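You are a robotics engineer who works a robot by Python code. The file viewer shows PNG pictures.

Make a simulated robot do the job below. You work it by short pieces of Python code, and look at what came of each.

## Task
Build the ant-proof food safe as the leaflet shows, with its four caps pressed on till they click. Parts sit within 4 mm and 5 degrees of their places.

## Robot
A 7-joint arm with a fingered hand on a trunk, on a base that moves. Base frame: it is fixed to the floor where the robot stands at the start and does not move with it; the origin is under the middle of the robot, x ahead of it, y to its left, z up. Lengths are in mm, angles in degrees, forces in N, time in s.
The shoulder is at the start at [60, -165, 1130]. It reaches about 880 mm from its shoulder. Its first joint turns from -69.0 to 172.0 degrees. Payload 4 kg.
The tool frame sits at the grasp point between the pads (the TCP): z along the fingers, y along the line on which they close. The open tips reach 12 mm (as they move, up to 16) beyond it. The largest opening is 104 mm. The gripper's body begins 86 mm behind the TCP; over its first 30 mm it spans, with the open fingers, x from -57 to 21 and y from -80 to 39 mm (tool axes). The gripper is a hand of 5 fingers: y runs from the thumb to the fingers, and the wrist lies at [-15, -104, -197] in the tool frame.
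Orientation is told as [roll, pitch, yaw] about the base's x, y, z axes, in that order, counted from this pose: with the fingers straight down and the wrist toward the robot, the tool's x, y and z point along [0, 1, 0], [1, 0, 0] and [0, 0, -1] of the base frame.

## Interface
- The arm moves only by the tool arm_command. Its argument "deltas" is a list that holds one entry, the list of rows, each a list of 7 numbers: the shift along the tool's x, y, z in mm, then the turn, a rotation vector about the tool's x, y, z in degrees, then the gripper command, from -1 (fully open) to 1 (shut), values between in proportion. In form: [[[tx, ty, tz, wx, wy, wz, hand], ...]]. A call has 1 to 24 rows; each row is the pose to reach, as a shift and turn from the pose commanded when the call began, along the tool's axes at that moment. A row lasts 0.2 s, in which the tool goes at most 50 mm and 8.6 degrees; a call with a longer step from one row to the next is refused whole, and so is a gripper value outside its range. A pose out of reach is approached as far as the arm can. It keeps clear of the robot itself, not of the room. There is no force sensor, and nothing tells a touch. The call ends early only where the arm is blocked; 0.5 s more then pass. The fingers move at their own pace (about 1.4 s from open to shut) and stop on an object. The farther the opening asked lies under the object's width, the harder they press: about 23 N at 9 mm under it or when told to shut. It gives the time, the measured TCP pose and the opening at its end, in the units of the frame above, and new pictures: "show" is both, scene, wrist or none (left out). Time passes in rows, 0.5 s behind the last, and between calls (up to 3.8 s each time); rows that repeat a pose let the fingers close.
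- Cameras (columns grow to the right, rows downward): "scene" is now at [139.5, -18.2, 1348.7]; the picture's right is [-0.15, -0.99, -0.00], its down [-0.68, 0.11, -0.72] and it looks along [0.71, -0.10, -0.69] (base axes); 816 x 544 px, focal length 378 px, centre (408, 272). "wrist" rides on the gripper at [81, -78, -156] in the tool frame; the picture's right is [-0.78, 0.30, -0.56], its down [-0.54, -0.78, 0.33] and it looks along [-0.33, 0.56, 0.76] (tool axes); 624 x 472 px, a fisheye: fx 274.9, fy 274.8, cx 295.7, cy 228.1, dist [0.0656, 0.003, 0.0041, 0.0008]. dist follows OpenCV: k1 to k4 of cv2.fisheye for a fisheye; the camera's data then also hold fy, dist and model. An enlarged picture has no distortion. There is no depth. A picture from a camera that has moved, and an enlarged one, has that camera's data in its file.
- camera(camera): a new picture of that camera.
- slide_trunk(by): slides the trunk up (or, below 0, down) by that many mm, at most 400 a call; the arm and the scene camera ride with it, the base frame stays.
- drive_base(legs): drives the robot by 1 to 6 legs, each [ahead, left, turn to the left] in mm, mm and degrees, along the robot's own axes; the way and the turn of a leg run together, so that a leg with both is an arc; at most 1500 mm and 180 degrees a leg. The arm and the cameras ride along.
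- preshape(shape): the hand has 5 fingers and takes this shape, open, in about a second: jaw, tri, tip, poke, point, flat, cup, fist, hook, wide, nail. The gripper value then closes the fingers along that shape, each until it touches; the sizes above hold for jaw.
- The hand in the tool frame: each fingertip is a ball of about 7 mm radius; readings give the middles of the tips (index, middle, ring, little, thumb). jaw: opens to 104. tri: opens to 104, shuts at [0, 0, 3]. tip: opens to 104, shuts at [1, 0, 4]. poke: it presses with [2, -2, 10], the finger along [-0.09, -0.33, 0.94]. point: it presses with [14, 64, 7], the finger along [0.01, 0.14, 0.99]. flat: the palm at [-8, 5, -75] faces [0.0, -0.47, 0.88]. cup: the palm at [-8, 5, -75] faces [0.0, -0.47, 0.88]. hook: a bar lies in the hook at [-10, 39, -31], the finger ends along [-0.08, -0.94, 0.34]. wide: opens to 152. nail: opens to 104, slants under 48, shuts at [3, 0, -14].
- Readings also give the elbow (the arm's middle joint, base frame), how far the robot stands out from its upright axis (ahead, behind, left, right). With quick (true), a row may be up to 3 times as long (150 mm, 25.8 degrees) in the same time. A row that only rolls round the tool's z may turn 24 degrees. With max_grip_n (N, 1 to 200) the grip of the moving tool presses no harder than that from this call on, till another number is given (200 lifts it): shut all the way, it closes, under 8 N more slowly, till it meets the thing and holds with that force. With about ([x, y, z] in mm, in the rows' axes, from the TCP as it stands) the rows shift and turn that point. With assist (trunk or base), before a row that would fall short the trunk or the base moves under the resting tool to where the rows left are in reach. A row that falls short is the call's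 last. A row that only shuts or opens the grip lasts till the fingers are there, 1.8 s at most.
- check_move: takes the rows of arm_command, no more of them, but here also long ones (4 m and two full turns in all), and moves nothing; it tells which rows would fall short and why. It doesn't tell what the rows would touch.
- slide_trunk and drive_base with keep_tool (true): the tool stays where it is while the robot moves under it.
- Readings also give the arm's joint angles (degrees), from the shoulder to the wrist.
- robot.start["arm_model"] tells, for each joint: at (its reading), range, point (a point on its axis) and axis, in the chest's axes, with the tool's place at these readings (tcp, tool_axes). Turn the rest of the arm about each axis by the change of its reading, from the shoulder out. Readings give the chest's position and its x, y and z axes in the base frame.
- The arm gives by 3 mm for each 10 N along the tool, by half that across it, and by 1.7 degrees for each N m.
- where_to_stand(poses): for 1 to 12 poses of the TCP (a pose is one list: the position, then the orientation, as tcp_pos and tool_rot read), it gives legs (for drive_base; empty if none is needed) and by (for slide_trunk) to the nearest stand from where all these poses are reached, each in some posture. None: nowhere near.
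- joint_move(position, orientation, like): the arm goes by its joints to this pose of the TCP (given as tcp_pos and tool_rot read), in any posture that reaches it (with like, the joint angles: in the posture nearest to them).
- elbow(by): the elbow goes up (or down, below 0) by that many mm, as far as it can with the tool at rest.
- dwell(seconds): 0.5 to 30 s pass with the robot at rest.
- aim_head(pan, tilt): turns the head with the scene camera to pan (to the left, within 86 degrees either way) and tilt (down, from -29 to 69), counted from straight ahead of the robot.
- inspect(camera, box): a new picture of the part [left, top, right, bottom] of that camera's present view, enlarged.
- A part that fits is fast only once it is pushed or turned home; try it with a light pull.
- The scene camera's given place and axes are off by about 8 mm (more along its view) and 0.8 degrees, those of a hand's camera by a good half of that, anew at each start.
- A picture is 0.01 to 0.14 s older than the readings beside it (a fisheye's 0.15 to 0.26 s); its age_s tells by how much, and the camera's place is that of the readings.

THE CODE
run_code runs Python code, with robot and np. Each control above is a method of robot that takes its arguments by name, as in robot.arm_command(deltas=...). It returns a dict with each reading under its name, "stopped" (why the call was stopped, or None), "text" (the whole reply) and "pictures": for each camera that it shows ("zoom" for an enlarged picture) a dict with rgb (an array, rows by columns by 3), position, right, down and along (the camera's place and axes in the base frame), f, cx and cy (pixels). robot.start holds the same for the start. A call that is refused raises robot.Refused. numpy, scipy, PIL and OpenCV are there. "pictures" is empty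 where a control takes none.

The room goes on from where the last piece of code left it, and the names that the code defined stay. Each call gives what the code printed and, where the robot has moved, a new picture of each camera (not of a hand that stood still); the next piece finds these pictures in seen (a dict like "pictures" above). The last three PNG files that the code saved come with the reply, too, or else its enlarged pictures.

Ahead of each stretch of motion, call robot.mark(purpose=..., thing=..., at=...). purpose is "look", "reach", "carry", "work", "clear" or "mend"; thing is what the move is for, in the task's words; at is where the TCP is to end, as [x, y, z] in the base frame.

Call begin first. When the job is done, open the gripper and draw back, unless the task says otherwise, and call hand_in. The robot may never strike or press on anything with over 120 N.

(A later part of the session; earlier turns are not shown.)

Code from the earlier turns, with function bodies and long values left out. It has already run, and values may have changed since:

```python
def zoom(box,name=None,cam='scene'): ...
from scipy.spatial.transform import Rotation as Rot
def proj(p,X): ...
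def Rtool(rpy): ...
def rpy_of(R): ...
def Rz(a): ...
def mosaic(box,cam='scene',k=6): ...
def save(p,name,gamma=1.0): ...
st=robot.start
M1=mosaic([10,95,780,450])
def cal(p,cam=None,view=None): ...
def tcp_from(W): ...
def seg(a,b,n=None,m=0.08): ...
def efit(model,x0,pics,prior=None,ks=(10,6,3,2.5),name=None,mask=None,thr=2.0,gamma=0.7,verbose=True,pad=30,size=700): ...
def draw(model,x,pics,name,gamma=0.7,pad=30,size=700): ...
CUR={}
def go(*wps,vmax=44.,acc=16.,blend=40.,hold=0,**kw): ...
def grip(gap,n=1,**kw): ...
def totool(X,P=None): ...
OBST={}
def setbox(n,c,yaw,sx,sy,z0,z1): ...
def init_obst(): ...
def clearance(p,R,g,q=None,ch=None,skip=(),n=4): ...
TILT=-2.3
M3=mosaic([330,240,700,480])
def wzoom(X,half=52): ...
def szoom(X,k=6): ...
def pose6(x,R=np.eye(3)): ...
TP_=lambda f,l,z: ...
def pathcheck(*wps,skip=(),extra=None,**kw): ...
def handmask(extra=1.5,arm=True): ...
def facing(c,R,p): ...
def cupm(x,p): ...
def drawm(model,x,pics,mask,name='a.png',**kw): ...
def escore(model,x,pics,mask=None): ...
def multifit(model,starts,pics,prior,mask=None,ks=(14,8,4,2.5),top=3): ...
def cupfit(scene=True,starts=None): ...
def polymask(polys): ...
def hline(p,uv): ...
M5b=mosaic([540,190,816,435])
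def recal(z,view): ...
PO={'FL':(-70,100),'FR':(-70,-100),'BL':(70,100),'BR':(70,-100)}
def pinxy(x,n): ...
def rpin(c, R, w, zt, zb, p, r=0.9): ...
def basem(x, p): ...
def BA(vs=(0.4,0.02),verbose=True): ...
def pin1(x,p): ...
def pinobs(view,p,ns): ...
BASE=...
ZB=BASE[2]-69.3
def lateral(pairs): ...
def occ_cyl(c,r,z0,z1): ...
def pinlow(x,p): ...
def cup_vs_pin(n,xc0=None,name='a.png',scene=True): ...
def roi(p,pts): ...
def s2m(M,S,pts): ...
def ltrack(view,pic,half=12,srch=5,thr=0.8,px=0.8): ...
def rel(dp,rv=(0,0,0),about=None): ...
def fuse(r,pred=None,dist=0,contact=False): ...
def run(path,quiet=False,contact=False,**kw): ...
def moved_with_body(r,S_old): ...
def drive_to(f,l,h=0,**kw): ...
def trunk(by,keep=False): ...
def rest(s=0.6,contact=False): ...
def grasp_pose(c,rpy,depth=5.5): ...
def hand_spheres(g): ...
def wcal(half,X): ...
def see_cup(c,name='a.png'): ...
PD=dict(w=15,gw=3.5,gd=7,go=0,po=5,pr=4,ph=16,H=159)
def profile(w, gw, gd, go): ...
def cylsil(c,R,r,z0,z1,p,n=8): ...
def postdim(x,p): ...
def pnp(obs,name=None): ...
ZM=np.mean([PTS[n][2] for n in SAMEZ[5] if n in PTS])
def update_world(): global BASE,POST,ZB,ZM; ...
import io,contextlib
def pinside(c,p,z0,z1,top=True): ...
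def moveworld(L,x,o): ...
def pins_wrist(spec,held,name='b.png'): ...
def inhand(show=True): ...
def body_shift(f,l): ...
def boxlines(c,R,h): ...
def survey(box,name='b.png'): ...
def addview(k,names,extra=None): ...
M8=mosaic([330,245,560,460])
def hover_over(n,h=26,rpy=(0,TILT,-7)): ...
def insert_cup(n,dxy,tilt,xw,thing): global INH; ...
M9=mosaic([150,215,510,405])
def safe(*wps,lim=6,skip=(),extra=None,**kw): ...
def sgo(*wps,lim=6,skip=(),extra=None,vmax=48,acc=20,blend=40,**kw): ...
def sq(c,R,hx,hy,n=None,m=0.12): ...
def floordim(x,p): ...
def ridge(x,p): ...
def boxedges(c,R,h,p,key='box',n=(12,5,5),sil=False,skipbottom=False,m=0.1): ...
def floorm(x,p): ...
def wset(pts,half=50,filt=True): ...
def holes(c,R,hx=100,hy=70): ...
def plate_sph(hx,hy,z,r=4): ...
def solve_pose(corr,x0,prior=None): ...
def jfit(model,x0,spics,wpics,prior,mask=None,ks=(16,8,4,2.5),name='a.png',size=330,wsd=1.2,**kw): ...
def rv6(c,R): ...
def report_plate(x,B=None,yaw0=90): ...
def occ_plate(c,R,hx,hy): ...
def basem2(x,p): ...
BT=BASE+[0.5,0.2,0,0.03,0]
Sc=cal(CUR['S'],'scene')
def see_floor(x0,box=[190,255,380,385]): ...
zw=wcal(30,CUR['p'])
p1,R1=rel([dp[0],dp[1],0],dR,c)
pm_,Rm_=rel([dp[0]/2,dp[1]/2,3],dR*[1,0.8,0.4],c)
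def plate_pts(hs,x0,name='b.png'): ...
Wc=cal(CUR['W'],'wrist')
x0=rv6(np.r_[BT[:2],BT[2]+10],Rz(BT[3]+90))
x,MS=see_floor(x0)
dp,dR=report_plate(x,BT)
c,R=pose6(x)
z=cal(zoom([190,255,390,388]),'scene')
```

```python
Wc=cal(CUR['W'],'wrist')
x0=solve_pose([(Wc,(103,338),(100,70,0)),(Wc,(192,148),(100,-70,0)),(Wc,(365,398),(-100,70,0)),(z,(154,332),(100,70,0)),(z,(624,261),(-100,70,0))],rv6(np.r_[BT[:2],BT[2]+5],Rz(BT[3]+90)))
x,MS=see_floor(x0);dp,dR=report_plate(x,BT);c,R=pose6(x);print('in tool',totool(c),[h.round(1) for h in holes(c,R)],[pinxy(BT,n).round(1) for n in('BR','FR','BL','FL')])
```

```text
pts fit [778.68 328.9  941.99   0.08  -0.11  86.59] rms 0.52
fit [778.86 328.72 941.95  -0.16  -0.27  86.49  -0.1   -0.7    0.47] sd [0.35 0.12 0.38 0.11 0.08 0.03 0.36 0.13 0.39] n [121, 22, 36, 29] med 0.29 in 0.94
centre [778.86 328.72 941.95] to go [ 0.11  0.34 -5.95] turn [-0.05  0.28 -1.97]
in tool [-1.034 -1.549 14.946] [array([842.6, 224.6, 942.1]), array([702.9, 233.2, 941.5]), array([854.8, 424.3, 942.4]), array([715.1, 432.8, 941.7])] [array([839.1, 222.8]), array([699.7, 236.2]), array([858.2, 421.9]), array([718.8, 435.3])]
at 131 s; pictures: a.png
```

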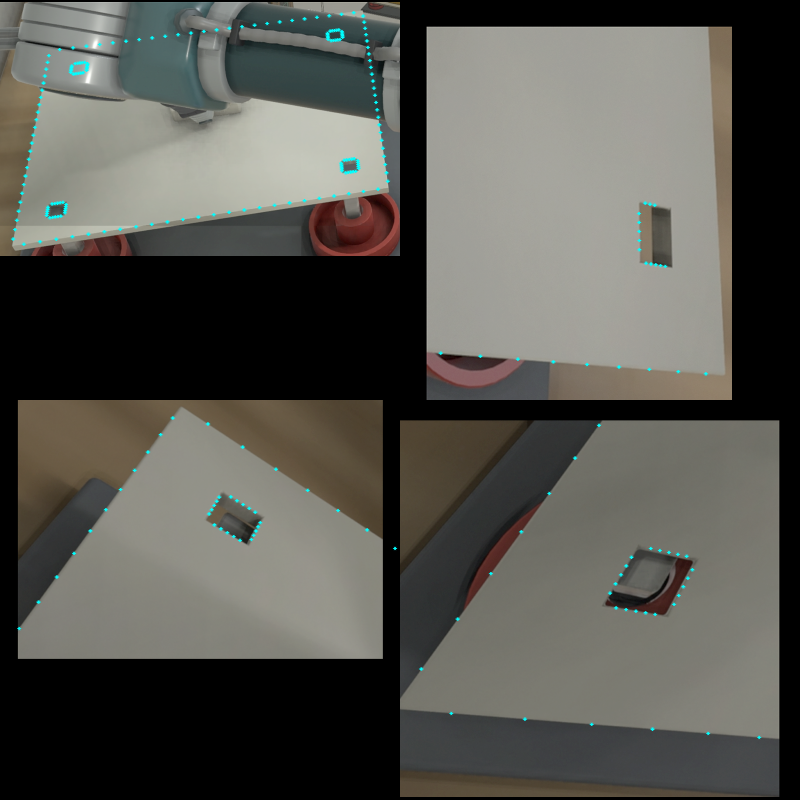

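```python
Rn=Rtool([0,-7.3,x[5]-90]);Gn=np.r_[c[:2],c[2]+11.3]-np.r_[(Rn@[0,0,3])[:2],0]+[0,-0.6,0]
robot.mark(purpose='mend',thing='floor plate',at=[*map(float,Gn)])
grip(14,contact=True,quiet=True)
go((Gn,Rn,14),vmax=10,acc=6,contact=True)
grip(0,max_grip_n=15,contact=True);print(st['fingertips'])
x,MS=see_floor(x);dp,dR=report_plate(x,BT);c,R=pose6(x);print('in tool',totool(c))
```

```text
rows 3 t 133.0 at [778.5 328.1 953.2] [ 0.  -7.3 -3.5] dev [ 0.1 -0.2 -0.2] [-0.24 -0.16  0.11] gap 14.3 q [ 74   5 -88  73  32 -69  74]
rows 1 t 134.1 at [778.5 328.1 953.2] [ 0.  -7.3 -3.5] dev [ 0.1  0.1 -0.3] [-0.25 -0.12  0.06] gap 0.0 q [ 74   5 -88  73  32 -69  74]
[[8.6, 0.7, 3.1], [-9.3, 3.5, 2.8], [-25.2, -6.7, -56.8], [-36.1, -7.4, -63.8], [-1.2, -6.5, 2.6]]
Traceback (most recent call last):
  File "code82", line 6, in see_floor
    x=jfit(floorm,x0,[MS],pw,[5,5,5,3,3,3],lambda x,p,X,i:m(x,p,X,i)|(p is MS),size=400,ks=(16,8,4,2.5));return x,MS
  File "code80", line 14, in jfit
    x=efit(mod,[*x0,0,0,0],spics+wpics,prior=[*prior,wsd,wsd,wsd],mask=mask,ks=ks,**kw)
  File "code21", line 39, in efit
    sol=least_squares(lambda x:np.r_[f(x)*np.sqrt(w)/2,(x-x00)/prior],x,x_scale='jac',max_nfev=8);x=sol.x
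  File "code21", line 39, in <lambda>
    sol=least_squares(lambda x:np.r_[f(x)*np.sqrt(w)/2,(x-x00)/prior],x,x_scale='jac',max_nfev=8);x=sol.x
                                                       ~~~~~~~^~~~~~
ValueError: operands could not be broadcast together with shapes (12,) (9,)
at 137 s; pictures: scene, wrist, 424_zoom.png, 425_zoom.png, 426_zoom.png
```

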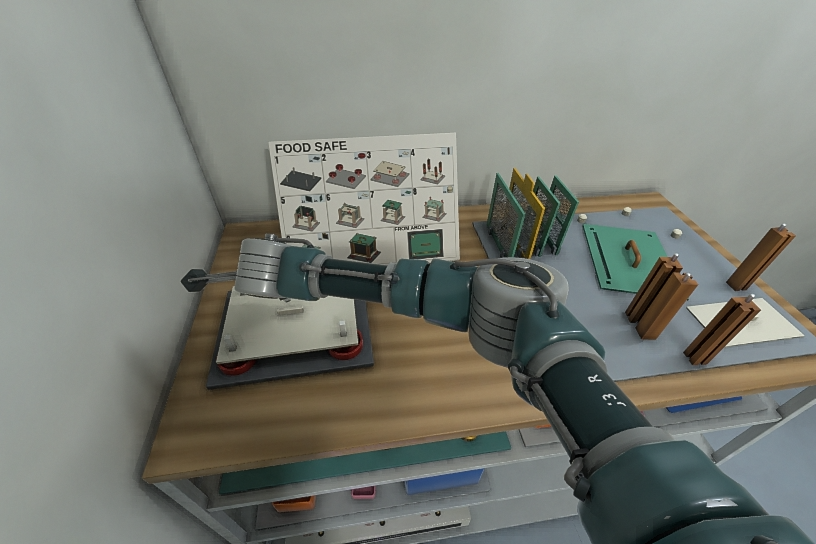

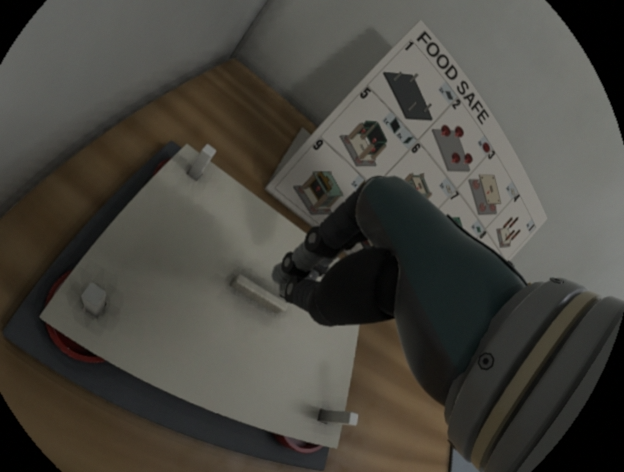

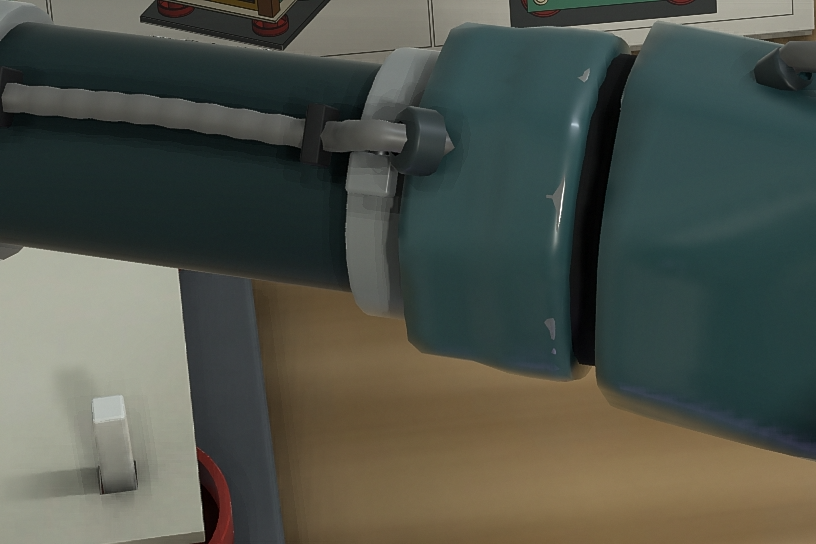

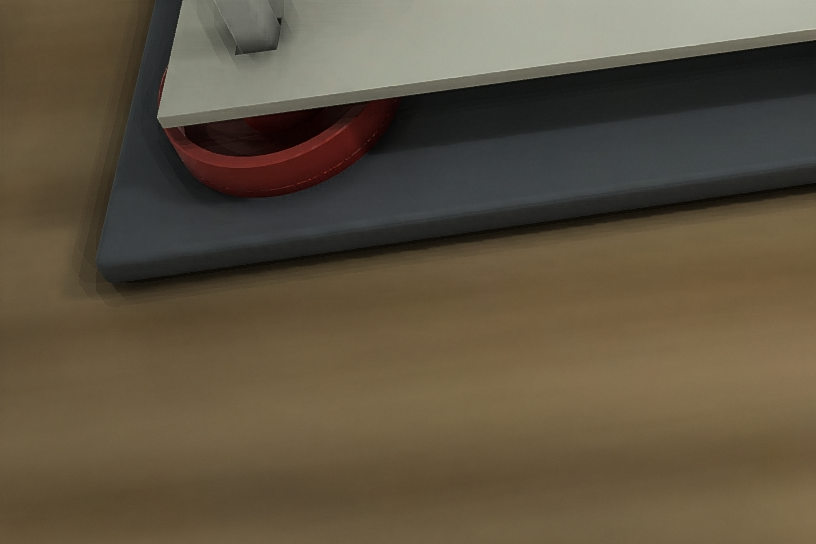

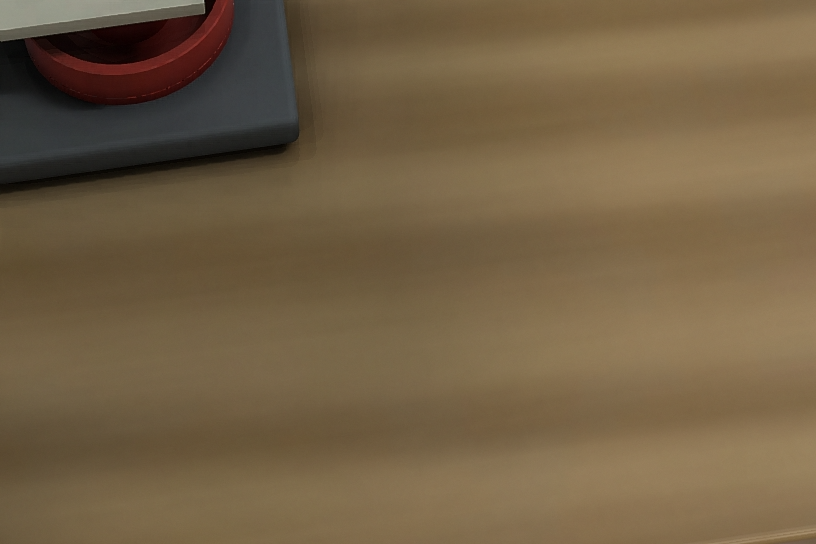

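```python
_jf=jfit
def jfit(model,x0,spics,wpics,prior,mask=None,**kw):return _jf(model,np.array(x0)[:len(prior)],spics,wpics,prior,mask,**kw)
x,MS=see_floor(rv6(np.r_[BT[:2],ZB+27.1+6],Rz(BT[3]+90)));report_plate(x,BT);ZF=x[2];print('floor top',ZF,'expected',ZB+33.1)
def posttop(x,p,R=None):
    c=np.array(x[:3]);R=Rz(x[3]) if R is None else R;P=c+np.c_[profile(15,3.4,6,0),np.zeros(13)]@R.T
    L=[seg(P[i],P[i+1],n=6,m=0.15) for i in range(12)]
    pc=c+R@[5,-5,0];return L+cylsil(pc,R,4,2,12,p)
PST={}
with contextlib.redirect_stdout(io.StringIO()):POST=init_obst()
for k,dy,pp in((1,180,[(M1,'s1'),(M3,'s3'),(M8,'s8'),(M9,'s9')]),(2,0,[(M1,'s1'),(M3,'s3'),(M8,'s8'),(M9,'s9')]),(3,0,[(M1,'s1'),(M3,'s3'),(M8,'s8')]),(4,90,[(M8,'s8'),(M9,'s9'),(M5b,'s5')])):
    c,y=POST[k];PST[k]=efit(posttop,[*c[:2],ZM+159,y+dy],[recal(*a) for a in pp],prior=[3,3,2,3],ks=(8,5,2.5),name='b.png' if k==4 else None,size=250)
```

```text
fit [776.39 329.74 900.29  -0.12  -0.12  84.61   2.23  -0.35  -0.03] sd [0.45 0.12 0.48 0.2  0.08 0.04 0.45 0.15 0.49] n [104, 30, 32, 28] med 0.55 in 0.78
centre [776.39 329.74 900.29] to go [ 2.59 -0.68 35.7 ] turn [ 0.01  0.15 -0.09]
floor top 900.2871897281792 expected 899.7912832239057
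fit [ 573.97 -364.85 1018.31  162.75] sd [0.09 0.05 0.11 0.25] n [82, 87, 52, 88] med 0.82 in 0.77
fit [ 616.62 -372.6  1018.32  -17.85] sd [0.1  0.06 0.11 0.25] n [86, 88, 42, 87] med 0.4 in 0.81
fit [ 498.72 -416.75 1018.37  -11.35] sd [0.07 0.07 0.11 0.21] n [87, 87, 54] med 0.24 in 0.98
fit [ 635.52 -671.85 1017.81   82.38] sd [0.48 0.35 0.65 0.35] n [87, 87, 0] med 0.24 in 0.98
at 141 s; pictures: a.png, b.png
```

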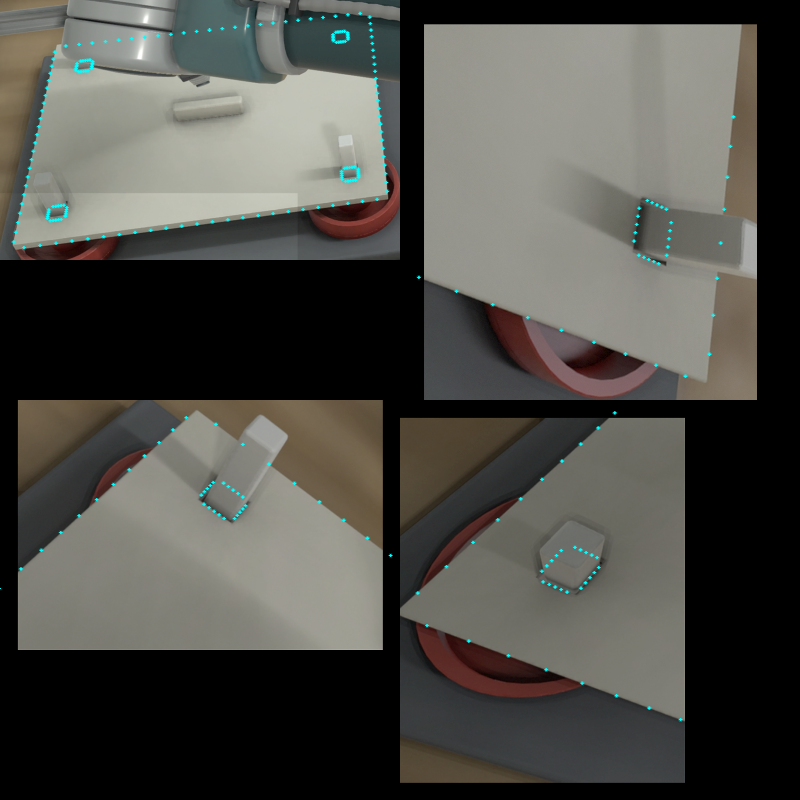

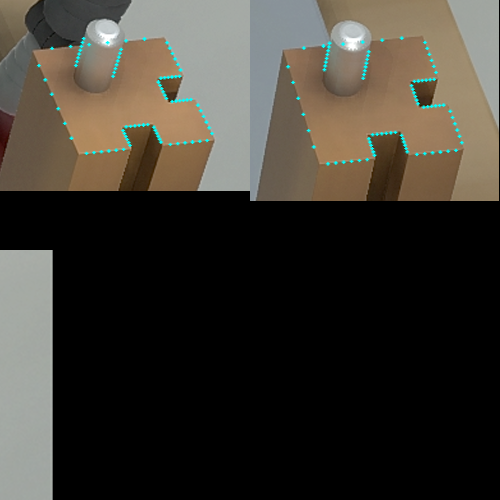

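```python
ZF=ZB+33.2
setbox('floor',BASE[:2],BASE[3],190,250,856,ZF)
for n in PO:setbox('pin'+n,pinxy(BASE,n),BASE[3],10,10,ZF,BASE[2])
DEP=24
def post_grasp(k,yaw):
    R=Rtool([0,TILT,yaw]);c=PST[k];return np.r_[c[:2],c[2]-DEP]-R@[0,0,3.5],R
G,RG=post_grasp(3,PST[3][3]);print(G,clearance(G,RG,46,skip=['post3'],n=2),clearance(G,RG,46,n=2))
robot.mark(purpose='reach',thing='first post',at=[*map(float,G)])
sgo((CUR['p']+[0,0,45],None,10),(TP_(660,200,1090),None,30),(G+[0,0,100]+body_shift(186,125),RG,48))
drive_to(186,128)
sgo((G+[0,0,52],RG,48),vmax=26,acc=14,hold=2)
def see_post(k,name='a.png'):
    zw=wcal(52,PST[k][:3]);m=handmask(0);zs=szoom(PST[k][:3])
    st_=[[*(PST[k][:3]+d_),PST[k][3]] for d_ in([0,0,0],[1.5,0,0],[-1.5,0,0],[0,1.5,0],[0,-1.5,0])]
    xw=multifit(posttop,st_,[zw],[4,4,.7,3],m,ks=(14,7,4,2.5));xs=efit(posttop,PST[k],[zs],prior=[4,4,.1,3],ks=(8,4,2.5),mask=handmask(0))
    draw(lambda x,p:posttop(xw if p is zw else xs,p),xw,[zw,zs],name,size=330);print('known',PST[k].round(2));return xw,xs
xw,xs=see_post(3)
```

```text
[ 498.585 -416.718  997.862] [(34.9, 'post1', 'h[9, 46, -31]'), (55.3, 'post2', 'h[9, 46, -31]')] [(4.2, 'post3', 'h[-27, 5, -38]'), (34.9, 'post1', 'h[9, 46, -31]')]
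closest (56.7, 'floor', 'h[0, -17, 3]', 0) | 18 rows every row is in reach
rows 18 t 146.6 at [ 409.8 -241.6 1097.2] [ -0.1  -2.4 -11.5] dev [ 0.9  0.  -0.7] [-0.1  -0.09 -0.12] gap 47.7 q [ 81 117 -78 120  88 -52  10]
t 148.8 base [187.6 129.8] -0.1 tcp [ 501.1 -411.2 1097.8] [ 546.9 -347.9] [ -0.15  -2.32 -11.54] gap 47.6 None
closest (10.5, 'post3', 'h[0, -31, 3]', 3) | 4 rows every row is in reach
rows 6 t 150.1 at [ 498.5 -416.7 1050.3] [ -0.   -2.3 -11.5] dev [-0.2 -0.   0.9] [-0.03  0.04 -0.27] gap 47.6 q [ 78 117 -86 119  85 -43  10]
[np.float64(4.17), np.float64(4.17), np.float64(4.17), np.float64(4.16), np.float64(4.14)]
fit [ 497.92 -415.21 1018.3   -11.34] sd [0.18 0.25 0.51 0.22] n [82] med 0.25 in 0.99
fit [ 498.65 -416.72 1018.36  -11.32] sd [0.08 0.15 0.1  0.39] n [81] med 0.25 in 0.99
known [ 498.72 -416.75 1018.37  -11.35]
at 150 s; pictures: scene, wrist, a.png
```

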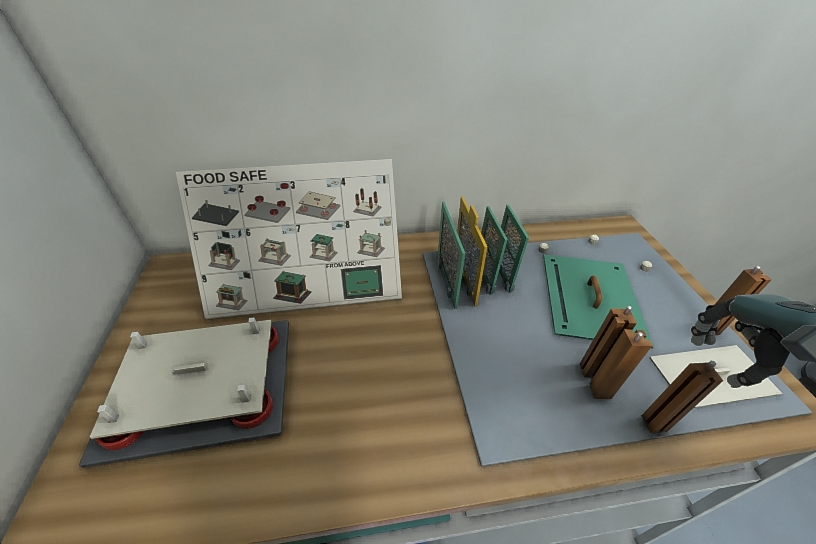

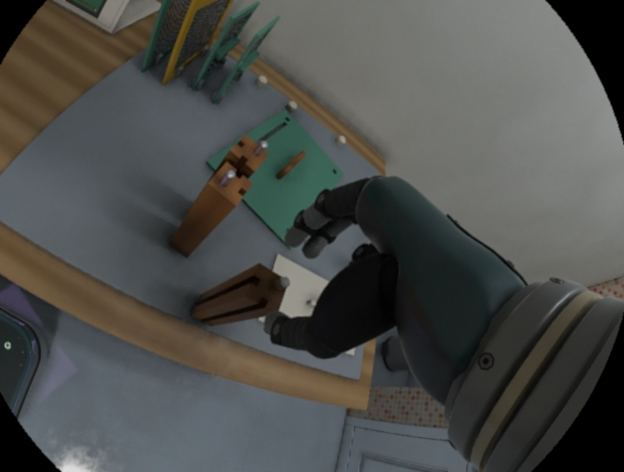

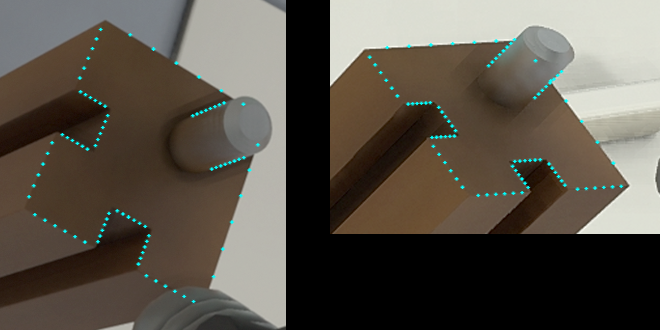

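```python
def pick_post(k,xw,xs,yaw_off=0):
    global PIN_,PR_
    c=(xw[:3]+xs[:3])/2;y=(xw[3]+xs[3])/2;PST[k]=np.r_[c,y]
    G,RG=post_grasp(k,y+yaw_off)
    go((G,RG,44),vmax=22,acc=10)
    grip(0,max_grip_n=15,contact=True);print(st['fingertips'])
    PIN_=RG.T@(c-G);PR_=RG.T@Rz(y);OBST.pop('post%d'%k);return G,RG
PYAW={'BR':0,'BL':90,'FL':180,'FR':-90}
def post_hover(n,h):
    R=Rz(BASE[3]+PYAW[n])@PR_.T;return np.r_[pinxy(BASE,n),BASE[2]+h+PD['H']]-R@PIN_,R
POSTS=[(0,0,z,21) for z in(0,30,60,90,120,135)]
G,RG=pick_post(3,xw,xs)
H,RH=post_hover('BR',25);print(H,rpy_of(RH))
robot.mark(purpose='carry',thing='first post',at=[*map(float,H)])
wps=[(G+[0,0,35],None,None,18),(TP_(520,-290,1075),),(TP_(560,-120,1130),),(TP_(790,240,1140),RH),(H,None,None,22)]
safe(*wps,extra=POSTS,vmax=46,acc=16)
```

```text
rows 5 t 151.6 at [ 498.  -415.8  997.7] [ -0.   -2.3 -11.2] dev [-0.3  0.3 -0.4] [-0.02  0.05  0.3 ] gap 43.8 q [ 76 115 -93 118  79 -34  13]
rows 1 t 152.9 at [ 498.  -415.8  997.7] [ -0.   -2.3 -11.2] dev [-0.1  0.  -0.3] [0.01 0.02 0.14] gap 24.6 q [ 76 115 -93 118  79 -34  12]
[[8.8, 17.2, 3.9], [-9.5, 16.2, 3.3], [-25.1, -7.3, -58.0], [-36.3, -7.9, -63.5], [0.4, -19.0, 2.2]]
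[ 838.409  222.615 1099.888] [-0.   -2.3  -5.51]
closest (8.0, 'pinBR', 'held', 23) | 24 rows would fall short: row 8, 9, 10 (row 8: joint 4 at its end (1 is at the shoulder); short by 23.0 mm and 0.0 degrees; another posture of the arm reaches the last pose; with assist the robot looks for a 
Traceback (most recent call last):
  File "code89", line 17, in <module>
    safe(*wps,extra=POSTS,vmax=46,acc=16)
    ~~~~^^^^^^^^^^^^^^^^^^^^^^^^^^^^^^^^^
  File "code73", line 20, in safe
    assert b[0]>lim and 'every row' in r,'not safe'
           ^^^^^^^^^^^^^^^^^^^^^^^^^^^^^
AssertionError: not safe
at 153 s; pictures: scene, wrist
```

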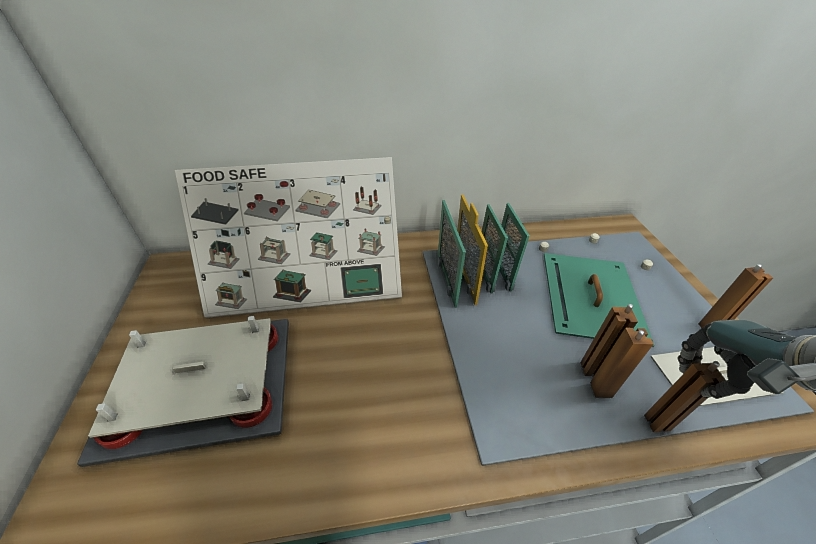

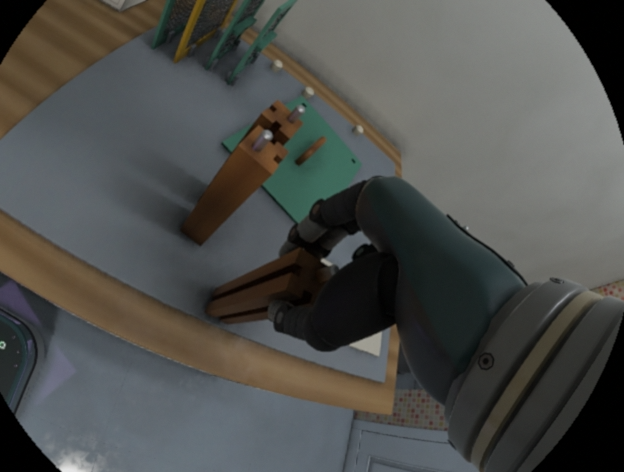

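```python
wps=[(G+[0,0,30],None,None,20),(TP_(575,-370,1205),),(TP_(700,-170,1205),),(TP_(795,250,1145),RH),(H,None,None,22)]
sgo(*wps,extra=POSTS,vmax=48,acc=20,blend=50);rest(0.8);print(st['fingertips'],st['elbow'])
```

```text
closest (8.0, 'pinBR', 'held', 24) | 25 rows every row is in reach
rows 25 t 159.5 at [ 838.2  223.4 1100.6] [-0.  -2.4 -5.7] dev [-0.2  0.8  0.8] [-0.05 -0.12 -0.15] gap 19.0 q [ 86  -4 -79  72  45 -86  71]
[[9.2, 15.1, 4.0], [-8.7, 15.5, 3.6], [-25.9, -5.7, -65.7], [-37.1, -5.2, -69.9], [2.4, -19.9, 3.4]] [581.2, -63.5, 1245.9]
at 160 s; pictures: scene, wrist
```

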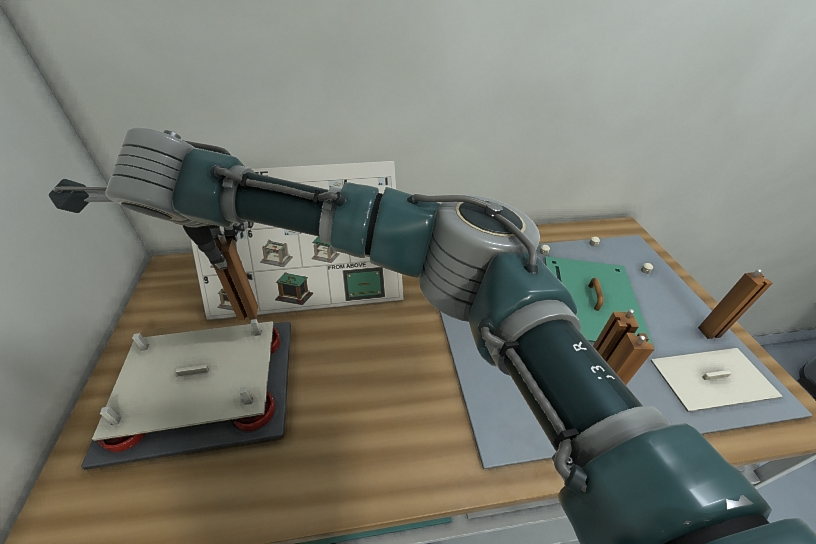

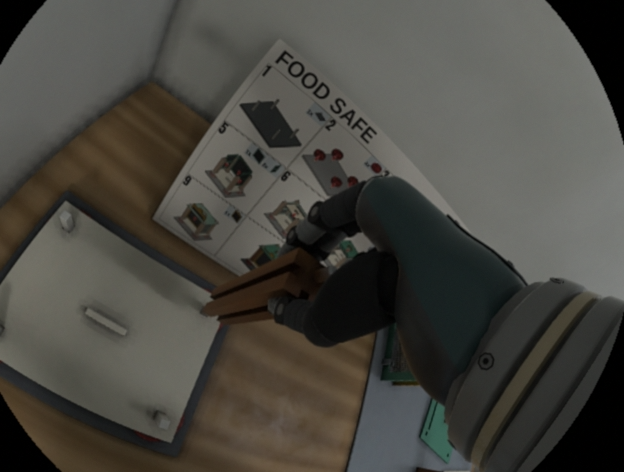

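```python
PROF=profile(15,3.4,6,0)
def postm(x,p):
    c,R=pose6(x);Hh=PD['H']
    if 'pv' not in p:
        v=R.T@(p['position']-c);p['pv']={(a,s):bool(s*v[a]>15.5) for a in(0,1) for s in(-1,1)}
    vis=p['pv'];L=[];W=lambda q,z:c+R@[q[0],q[1],z]
    for a in(-1,1):
        for b in(-1,1):
            if vis[0,a] or vis[1,b]:L.append(seg(W((15*a,15*b),0),W((15*a,15*b),-Hh),n=26,m=0.02))
    faces={(1,-1):[(0,1)],(0,1):[(1,2)],(1,1):[(2,3),(6,7)],(0,-1):[(7,8),(11,12)]}
    for f,es in faces.items():
        if vis[f]:
            for i,j in es:L.append(seg(W(PROF[i],-Hh),W(PROF[j],-Hh),n=12//len(es),m=0.15))
            if len(es)==2:
                for i in(es[0][1],es[1][0]):L.append(seg(W(PROF[i],0),W(PROF[i],-Hh),n=20,m=0.03))
    L+=[seg(W(PROF[i],0),W(PROF[i+1],0),n=4,m=0.2) for i in range(12)]
    return L
def occ_box(c,R,h,grow=1.0):
    def m(x,p,X,ip):
        o=(p['position']-c)@R;D=(X-c)@R-o;hh=np.array(h)+grow
        with np.errstate(divide='ignore',invalid='ignore'):t1=(-hh-o)/D;t2=(hh-o)/D
        tn=np.minimum(t1,t2).max(1);tf=np.maximum(t1,t2).min(1);return ~((tn<tf)&(tn<0.995)&(tf>0))
    return m
def occ_obst(skip=()):
    ms=[occ_box(*OBST[k],0.5) for k in OBST if k.startswith(('S','post')) and k not in skip]
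    return lambda x,p,X,i:np.all([m(x,p,X,i) for m in ms]+[np.ones(len(X),bool)],0)
def base_seen(pics,pins,mask,wrist,name='b.png',z0=-31):
    o=pics[0]['position']
    def model(x,p):
        L=[]
        for n in p['pins']:L+=pinside(np.r_[pinxy(BASE,n),BASE[2]],p,z0,-3,True)
        return moveworld(L,x,o)
    x=efit(model,np.zeros(6),pics,prior=[2,2,2,.08,.08,.08] if wrist else [1.5,1.5,.3,.01,.01,.01],ks=(14,8,4,2.5),mask=mask)
    if name:drawm(model,x,[p for p in pics if mask(x,p,np.concatenate(model(x,p)),0).sum()>2],mask,name,size=220,gamma=0.7)
    return lambda P:moveworld([np.array(P,float)[None]],x,o)[0][0]
def post_vs_pin(n,free=('FL','FR','BL','BR'),x0=None):
    c=CUR['p']+CUR['R']@PIN_;R=CUR['R']@PR_;x0=rv6(c,R) if x0 is None else x0;c,R=pose6(x0);hm=handmask(0);oo=occ_obst();m=lambda *a:hm(*a)&oo(*a)
    zw=[wcal(60,c-R[:,2]*35),wcal(40,c-R[:,2]*140)];zs=[szoom(c-R[:,2]*125,5)]
    starts=[rv6(c,Rot.from_rotvec([a,b,0],degrees=True).as_matrix()@R) for a in(-2,0,2) for b in(-2,0,2)]
    xw=multifit(postm,starts,zw,[3,3,3,4,4,4],m,ks=(20,10,5,3))
    x=jfit(postm,xw,zs,zw,[3,3,3,3,3,3],m,ks=(10,6,4,2.5),size=400);c,R=pose6(x);bot=c-R[:,2]*PD['H']
    t=np.r_[pinxy(BASE,n),BASE[2]];pics=[]
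    for k in free:
        for z in wset([np.r_[pinxy(BASE,k),BASE[2]-15]],36):z['pins']=[k];pics.append(z)
    ob=occ_box(c+x[6:]-R[:,2]*80,R,[15,15,80]);hm2=handmask(3);Fw=base_seen(pics,free,lambda *a:hm2(*a)&ob(*a)&oo(*a),True)
    z=szoom(t-[0,0,10]);z['pins']=[n];ob2=occ_box(c-R[:,2]*80,R,[15,15,80]);Fs=base_seen([z],[n],lambda *a:ob2(*a)&oo(*a),False,None)
    print('wrist-only offset',(Fw(t)-bot-x[6:]).round(2),'joint, known pin',(t-bot).round(2))
    dxy=lateral([(zw[0],bot+x[6:],Fw(t)),(zs[0],bot,Fs(t))]);dR=Rot.from_matrix(Rz(BASE[3]+PYAW[n])@R.T).as_rotvec(degrees=True)
    print('shift',dxy.round(2),'turn',dR.round(2),'above %.1f'%(bot[2]+x[8]-Fw(t)[2]),'in tool',totool(c+x[6:]).round(2));return x,dxy,dR,bot,bot[2]+x[8]-Fw(t)[2]
x,dxy,dR,bot,h=post_vs_pin('BR')
```

```text
[np.float64(3.59), np.float64(3.59), np.float64(3.58), np.float64(3.2), np.float64(2.59), np.float64(1.77), np.float64(1.74), np.float64(1.57)]
fit [ 833.51  223.76 1120.78    0.47   -0.96   -7.59] sd [0.17 0.18 0.31 0.05 0.05 0.13] n [141, 142] med 0.26 in 0.98
fit [ 833.78  223.71 1120.69    0.45   -0.98   -7.64   -0.32    0.1     0.14] sd [0.67 0.21 0.63 0.04 0.04 0.12 0.65 0.24 0.64] n [136, 141, 142] med 0.25 in 0.99
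fit [-0.44  0.24  0.14 -0.01  0.01  0.01] sd [0.45 0.46 0.26 0.07 0.07 0.01] n [11, 52, 50, 0] med 0.21 in 1.0
fit [ 0.    0.02 -0.    0.    0.    0.  ] sd [0.68 0.23 0.3  0.01 0.01 0.01] n [46] med 0.21 in 0.96
wrist-only offset [  1.85  -2.06 -25.33] joint, known pin [  1.98  -2.19 -25.33]
  n [0.77 0.64] lat 0.10 along 2.77
  n [-0.28  0.96] lat -2.63 along 1.29
shift [ 1.94 -2.17] turn [-0.41  1.    2.13] above 25.3 in tool [  0.01  -3.92 -20.4 ]
at 160 s; pictures: a.png, b.png
```

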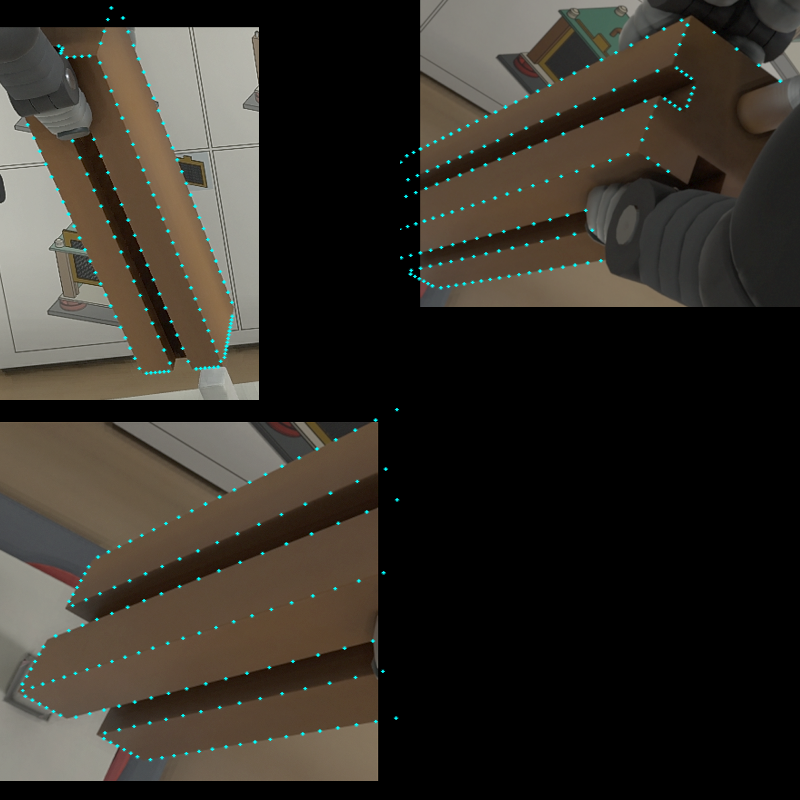

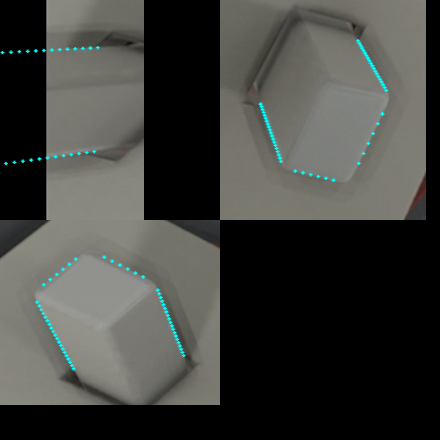

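```python
def post_now(x0=None,show=True):
    c=CUR['pm']+CUR['R']@PIN_;R=CUR['R']@PR_;hm=handmask(0);oo=occ_obst();m=lambda *a:hm(*a)&oo(*a)
    zw=[wzoom(c-R[:,2]*35,60),wzoom(c-R[:,2]*140,40)]
    starts=[rv6(c+[0,0,dz],Rot.from_rotvec([a,b,0],degrees=True).as_matrix()@R) for a,b,dz in((0,0,0),(1.5,0,0),(-1.5,0,0),(0,1.5,0),(0,-1.5,0),(0,0,4))]
    x=multifit(postm,starts,zw,[3,3,3,4,4,4],m,ks=(20,10,5,3))
    if show:drawm(postm,x,zw,m,size=330)
    c,R=pose6(x);P=tcp_from(CUR['W']);print('in tool',totool(c,P).round(2),'was',PIN_.round(2),'bottom',(c-R[:,2]*PD['H']).round(1),'lean',np.degrees(R[:2,2]).round(2));return c,R,totool(c,P)
def insert_post(n,x,dxy,dR,bot,h,thing):
    global PIN_,PR_
    c,R=pose6(x);PIN_=totool(c+x[6:]);PR_=CUR['R'].T@R
    p1,R1=rel([*dxy,0],dR,bot)
    robot.mark(purpose='carry',thing=thing,at=[*map(float,p1-[0,0,h+BASE[2]-ZF])])
    go((p1-[0,0,h-10],R1,None,10),(p1-[0,0,h+7],None,None,5),acc=5,blend=4,contact=True)
    c,R,t=post_now();assert abs(t[2]-PIN_[2])<2 and c[2]-PD['H']<BASE[2]-4,'caught'
    go(rel([0,0,-(BASE[2]-ZF-7)-1.0]),vmax=12,acc=6,contact=True);c,R,t=post_now();print('floor',ZF)
    setbox('Spost'+n,pinxy(BASE,n),BASE[3],30,30,ZF,ZF+160);setbox('Spin'+n,pinxy(BASE,n)+(Rz(BASE[3])@[*np.sign(PO[n])*5,0])[:2],BASE[3],8,8,ZF+160,ZF+178);OBST.pop('pin'+n)
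insert_post('BR',x,dxy,dR,bot,h,'first post')
```

```text
rows 7 t 161.9 at [ 842.6  222.3 1068.2] [-0.5 -1.5 -3.5] dev [ 0.8 -1.2  0.2] [ 0.1  -0.13  0.12] gap 18.0 q [ 89  -2 -88  70  51 -79  72]
[np.float64(3.7), np.float64(3.7), np.float64(3.7), np.float64(3.7), np.float64(3.7), np.float64(3.47)]
fit [ 838.91  221.13 1088.99    0.65   -0.07   -4.15] sd [0.17 0.18 0.32 0.05 0.06 0.13] n [141, 140] med 0.25 in 1.0
in tool [ -0.64  -4.04 -20.61] was [  0.01  -3.92 -20.4 ] bottom [839.2 222.9 929.6] lean [-0.09 -0.64]
rows 5 t 163.4 at [ 842.6  222.3 1038.1] [-0.5 -1.5 -3.5] dev [ 0.3 -0.6  1.7] [ 0.15 -0.2   0.12] gap 18.0 q [ 86  -3 -89  70  49 -77  74]
[np.float64(3.65), np.float64(3.65), np.float64(3.65), np.float64(3.65), np.float64(3.65), np.float64(2.7)]
fit [ 838.15  221.41 1060.38    0.64   -0.46   -4.22] sd [0.17 0.18 0.32 0.05 0.06 0.13] n [141, 138] med 0.26 in 0.99
in tool [ -0.67  -4.05 -20.68] was [  0.01  -3.92 -20.4 ] bottom [839.5 223.1 901. ] lean [-0.48 -0.62]
floor 899.8912832239057
at 163 s; pictures: scene, wrist, a.png
```

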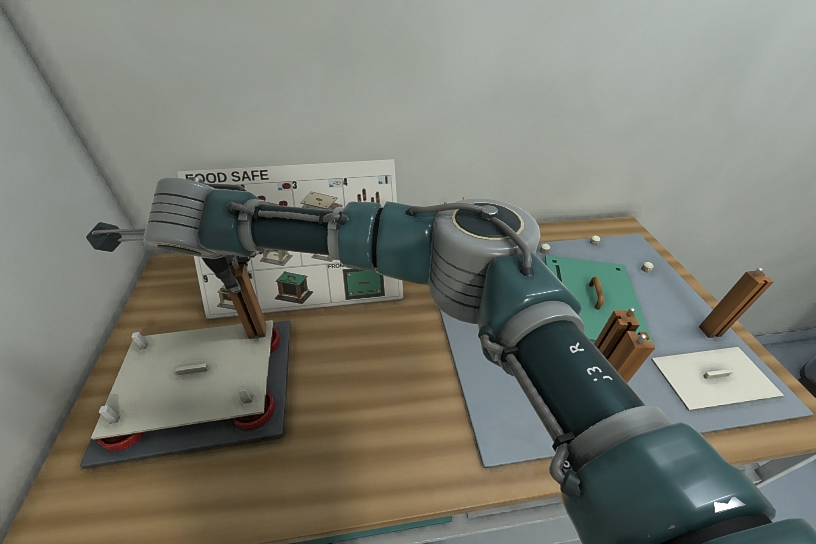

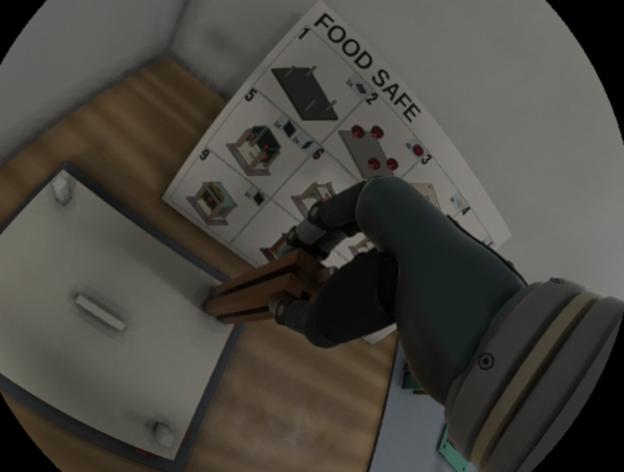

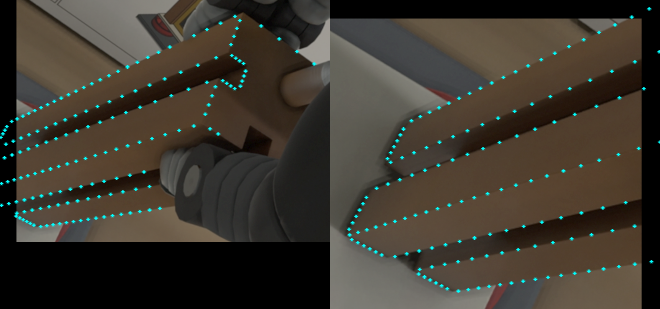

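```python
def release_post(thing):
    robot.mark(purpose='clear',thing=thing,at=[*map(float,CUR['p']+[0,0,70])]);grip(48,contact=True,quiet=True)
release_post('first post')
G,RG=post_grasp(2,PST[2][3]+90);print(clearance(G,RG,44,skip=['post2'],n=3))
robot.mark(purpose='reach',thing='second post',at=[*map(float,G)])
sgo((CUR['p']+[0,0,75],None,None,25),(TP_(740,150,1130),[0,TILT,15]),(G+[0,0,110],RG,46),(G+[0,0,52],None,None,26),lim=2,blend=30,hold=2)
xw,xs=see_post(2)
zs=szoom(np.r_[pinxy(BASE,'BR'),980],4);xb=efit(postm,rv6(np.r_[pinxy(BASE,'BR'),ZF+159.4],Rz(BASE[3])),[zs],prior=[1,1,1,1,1,3],name='b.png',size=350);print(pinxy(BASE,'BR'),ZF+159.4)
```

```text
[(19.6, 'post1', 'h[9, 28, 4]'), (173.9, 'post4', 'h[-15, -104, -197]'), (175.4, 'side2', 'h[-45, 18, -72]')]
closest (3.8, 'SpostBR', 'h[0, -31, 3]', 0) | 21 rows every row is in reach
rows 23 t 170.6 at [ 617.6 -374.8 1049.8] [-0.1 -2.5 72.2] dev [ 1.1 -2.1 -0. ] [ 0.16 -0.14  0.07] gap 46.7 q [ 69  78 -67  75 124 -86 -84]
[np.float64(4.32), np.float64(4.32), np.float64(4.32), np.float64(4.32), np.float64(2.74)]
fit [ 615.05 -373.53 1017.95  -17.98] sd [0.26 0.14 0.45 0.29] n [84] med 0.25 in 0.98
fit [ 616.67 -372.67 1018.32  -18.02] sd [0.12 0.14 0.1  0.45] n [82] med 0.25 in 0.99
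known [ 616.62 -372.6  1018.32  -17.85]
fit [ 839.38  223.11 1060.2    -0.01    0.11   -5.65] sd [0.72 0.25 0.62 0.09 0.16 0.38] n [189] med 0.23 in 0.98
[838.549 222.601] 1059.2912832239058
at 171 s; pictures: scene, wrist, a.png, b.png
```

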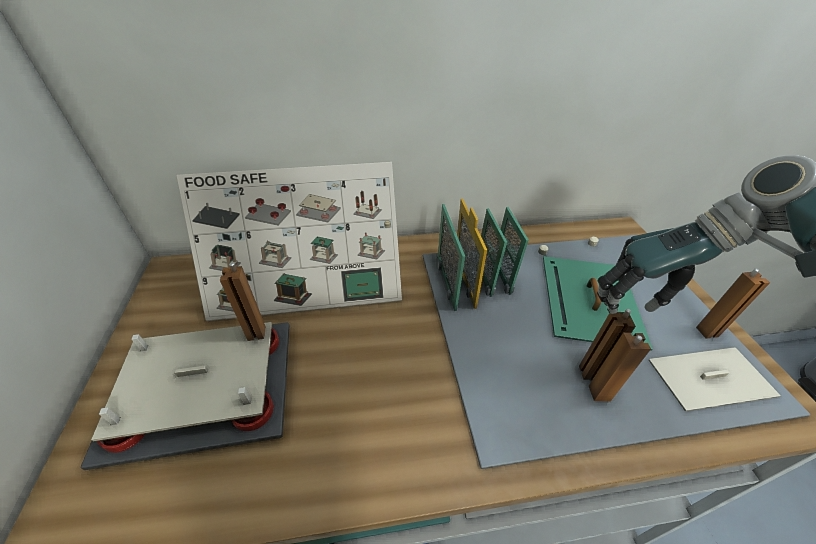

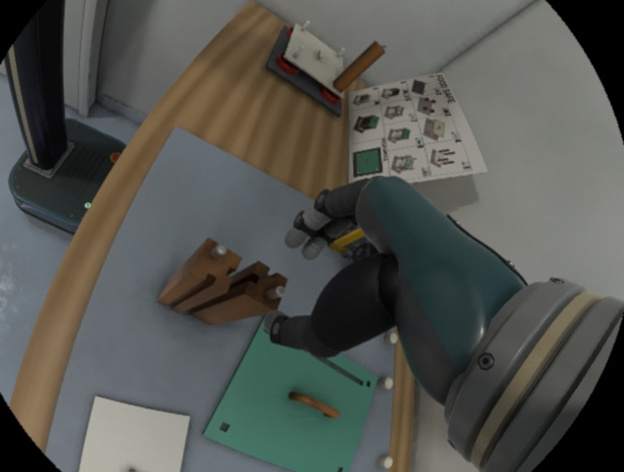

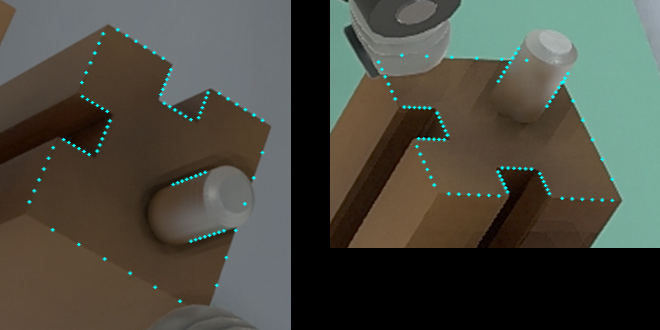

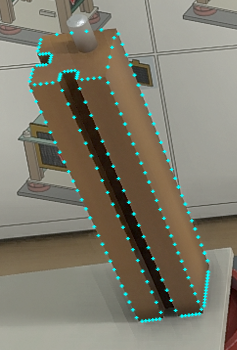

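```python
G,RG=pick_post(2,xw,xs,90)
H,RH=post_hover('FR',25);print(H,rpy_of(RH))
robot.mark(purpose='carry',thing='second post',at=[*map(float,H)])
wps=[(G+[5,-1,25],None,None,18),(G+[45,10,120],),(TP_(715,-150,1160),[0,TILT,50]),(TP_(672,230,1140),RH),(H,None,None,22)]
sgo(*wps,extra=[(0,0,z,19) for z in(0,30,60,90,120,135)],vmax=48,acc=20,blend=50);rest(0.8);print(st['fingertips'],st['elbow'])
x,dxy,dR,bot,h=post_vs_pin('FR',('FL','BL','FR'))
```

```text
rows 5 t 172.1 at [ 615.2 -372.2  997.2] [ 0.  -2.2 72.1] dev [-1.1  1.9 -0.7] [-0.14  0.06  0.21] gap 44.8 q [ 63  78 -69  75 125 -80 -89]
rows 1 t 173.6 at [ 615.2 -372.2  997.2] [ 0.  -2.2 72.1] dev [-0.2  0.7 -0.5] [-0.07  0.04  0.09] gap 25.6 q [ 63  78 -69  75 125 -80 -88]
[[9.0, 18.3, 4.0], [-8.8, 18.6, 3.2], [-25.2, -7.3, -60.4], [-35.8, -7.3, -67.0], [-0.2, -20.9, 2.8]]
[ 699.056  236.058 1099.888] [ 0.   -2.3  -5.51]
closest (10.0, 'pinFR', 'held', 20) | 21 rows every row is in reach
rows 21 t 178.7 at [ 699.7  236.2 1098.7] [-0.2 -2.  -5.3] dev [ 0.7  0.1 -1.2] [-0.13  0.31  0.19] gap 24.8 q [ 93   0 -88 100  54 -96  95]
[[9.0, 18.3, 4.0], [-9.1, 18.0, 3.7], [-24.8, -4.7, -65.8], [-36.5, -5.4, -70.0], [-0.2, -20.9, 2.8]] [578.5, -89.3, 1284.5]
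[np.float64(3.4), np.float64(3.4), np.float64(3.39), np.float64(3.39), np.float64(3.39), np.float64(3.39), np.float64(2.98), np.float64(1.59)]
fit [ 698.82  234.92 1118.71    0.65    0.93  -95.62] sd [0.21 0.21 0.34 0.03 0.09 0.13] n [129, 110] med 0.26 in 0.97
fit [ 698.95  235.03 1118.8     0.66    0.8   -95.64   -0.37    0.14    0.27] sd [0.58 0.25 0.8  0.03 0.07 0.12 0.54 0.29 0.79] n [93, 129, 110] med 0.29 in 0.99
fit [ 0.05  0.71 -0.45  0.01 -0.01  0.03] sd [0.42 0.51 0.5  0.08 0.07 0.06] n [51, 51, 0] med 0.17 in 0.95
fit [-0.02 -0.07 -0.01  0.    0.   -0.  ] sd [0.83 0.38 0.3  0.01 0.01 0.01] n [38] med 0.22 in 1.0
wrist-only offset [  0.87  -0.91 -24.15] joint, known pin [  0.36  -1.55 -23.43]
  n [0.77 0.64] lat 0.08 along 1.25
  n [-0.41  0.91] lat -1.62 along -0.34
shift [ 1.16 -1.26] turn [-0.92 -0.04  0.13] above 24.1 in tool [ -1.07  -0.34 -20.72]
at 180 s; pictures: scene, wrist, a.png, b.png
```

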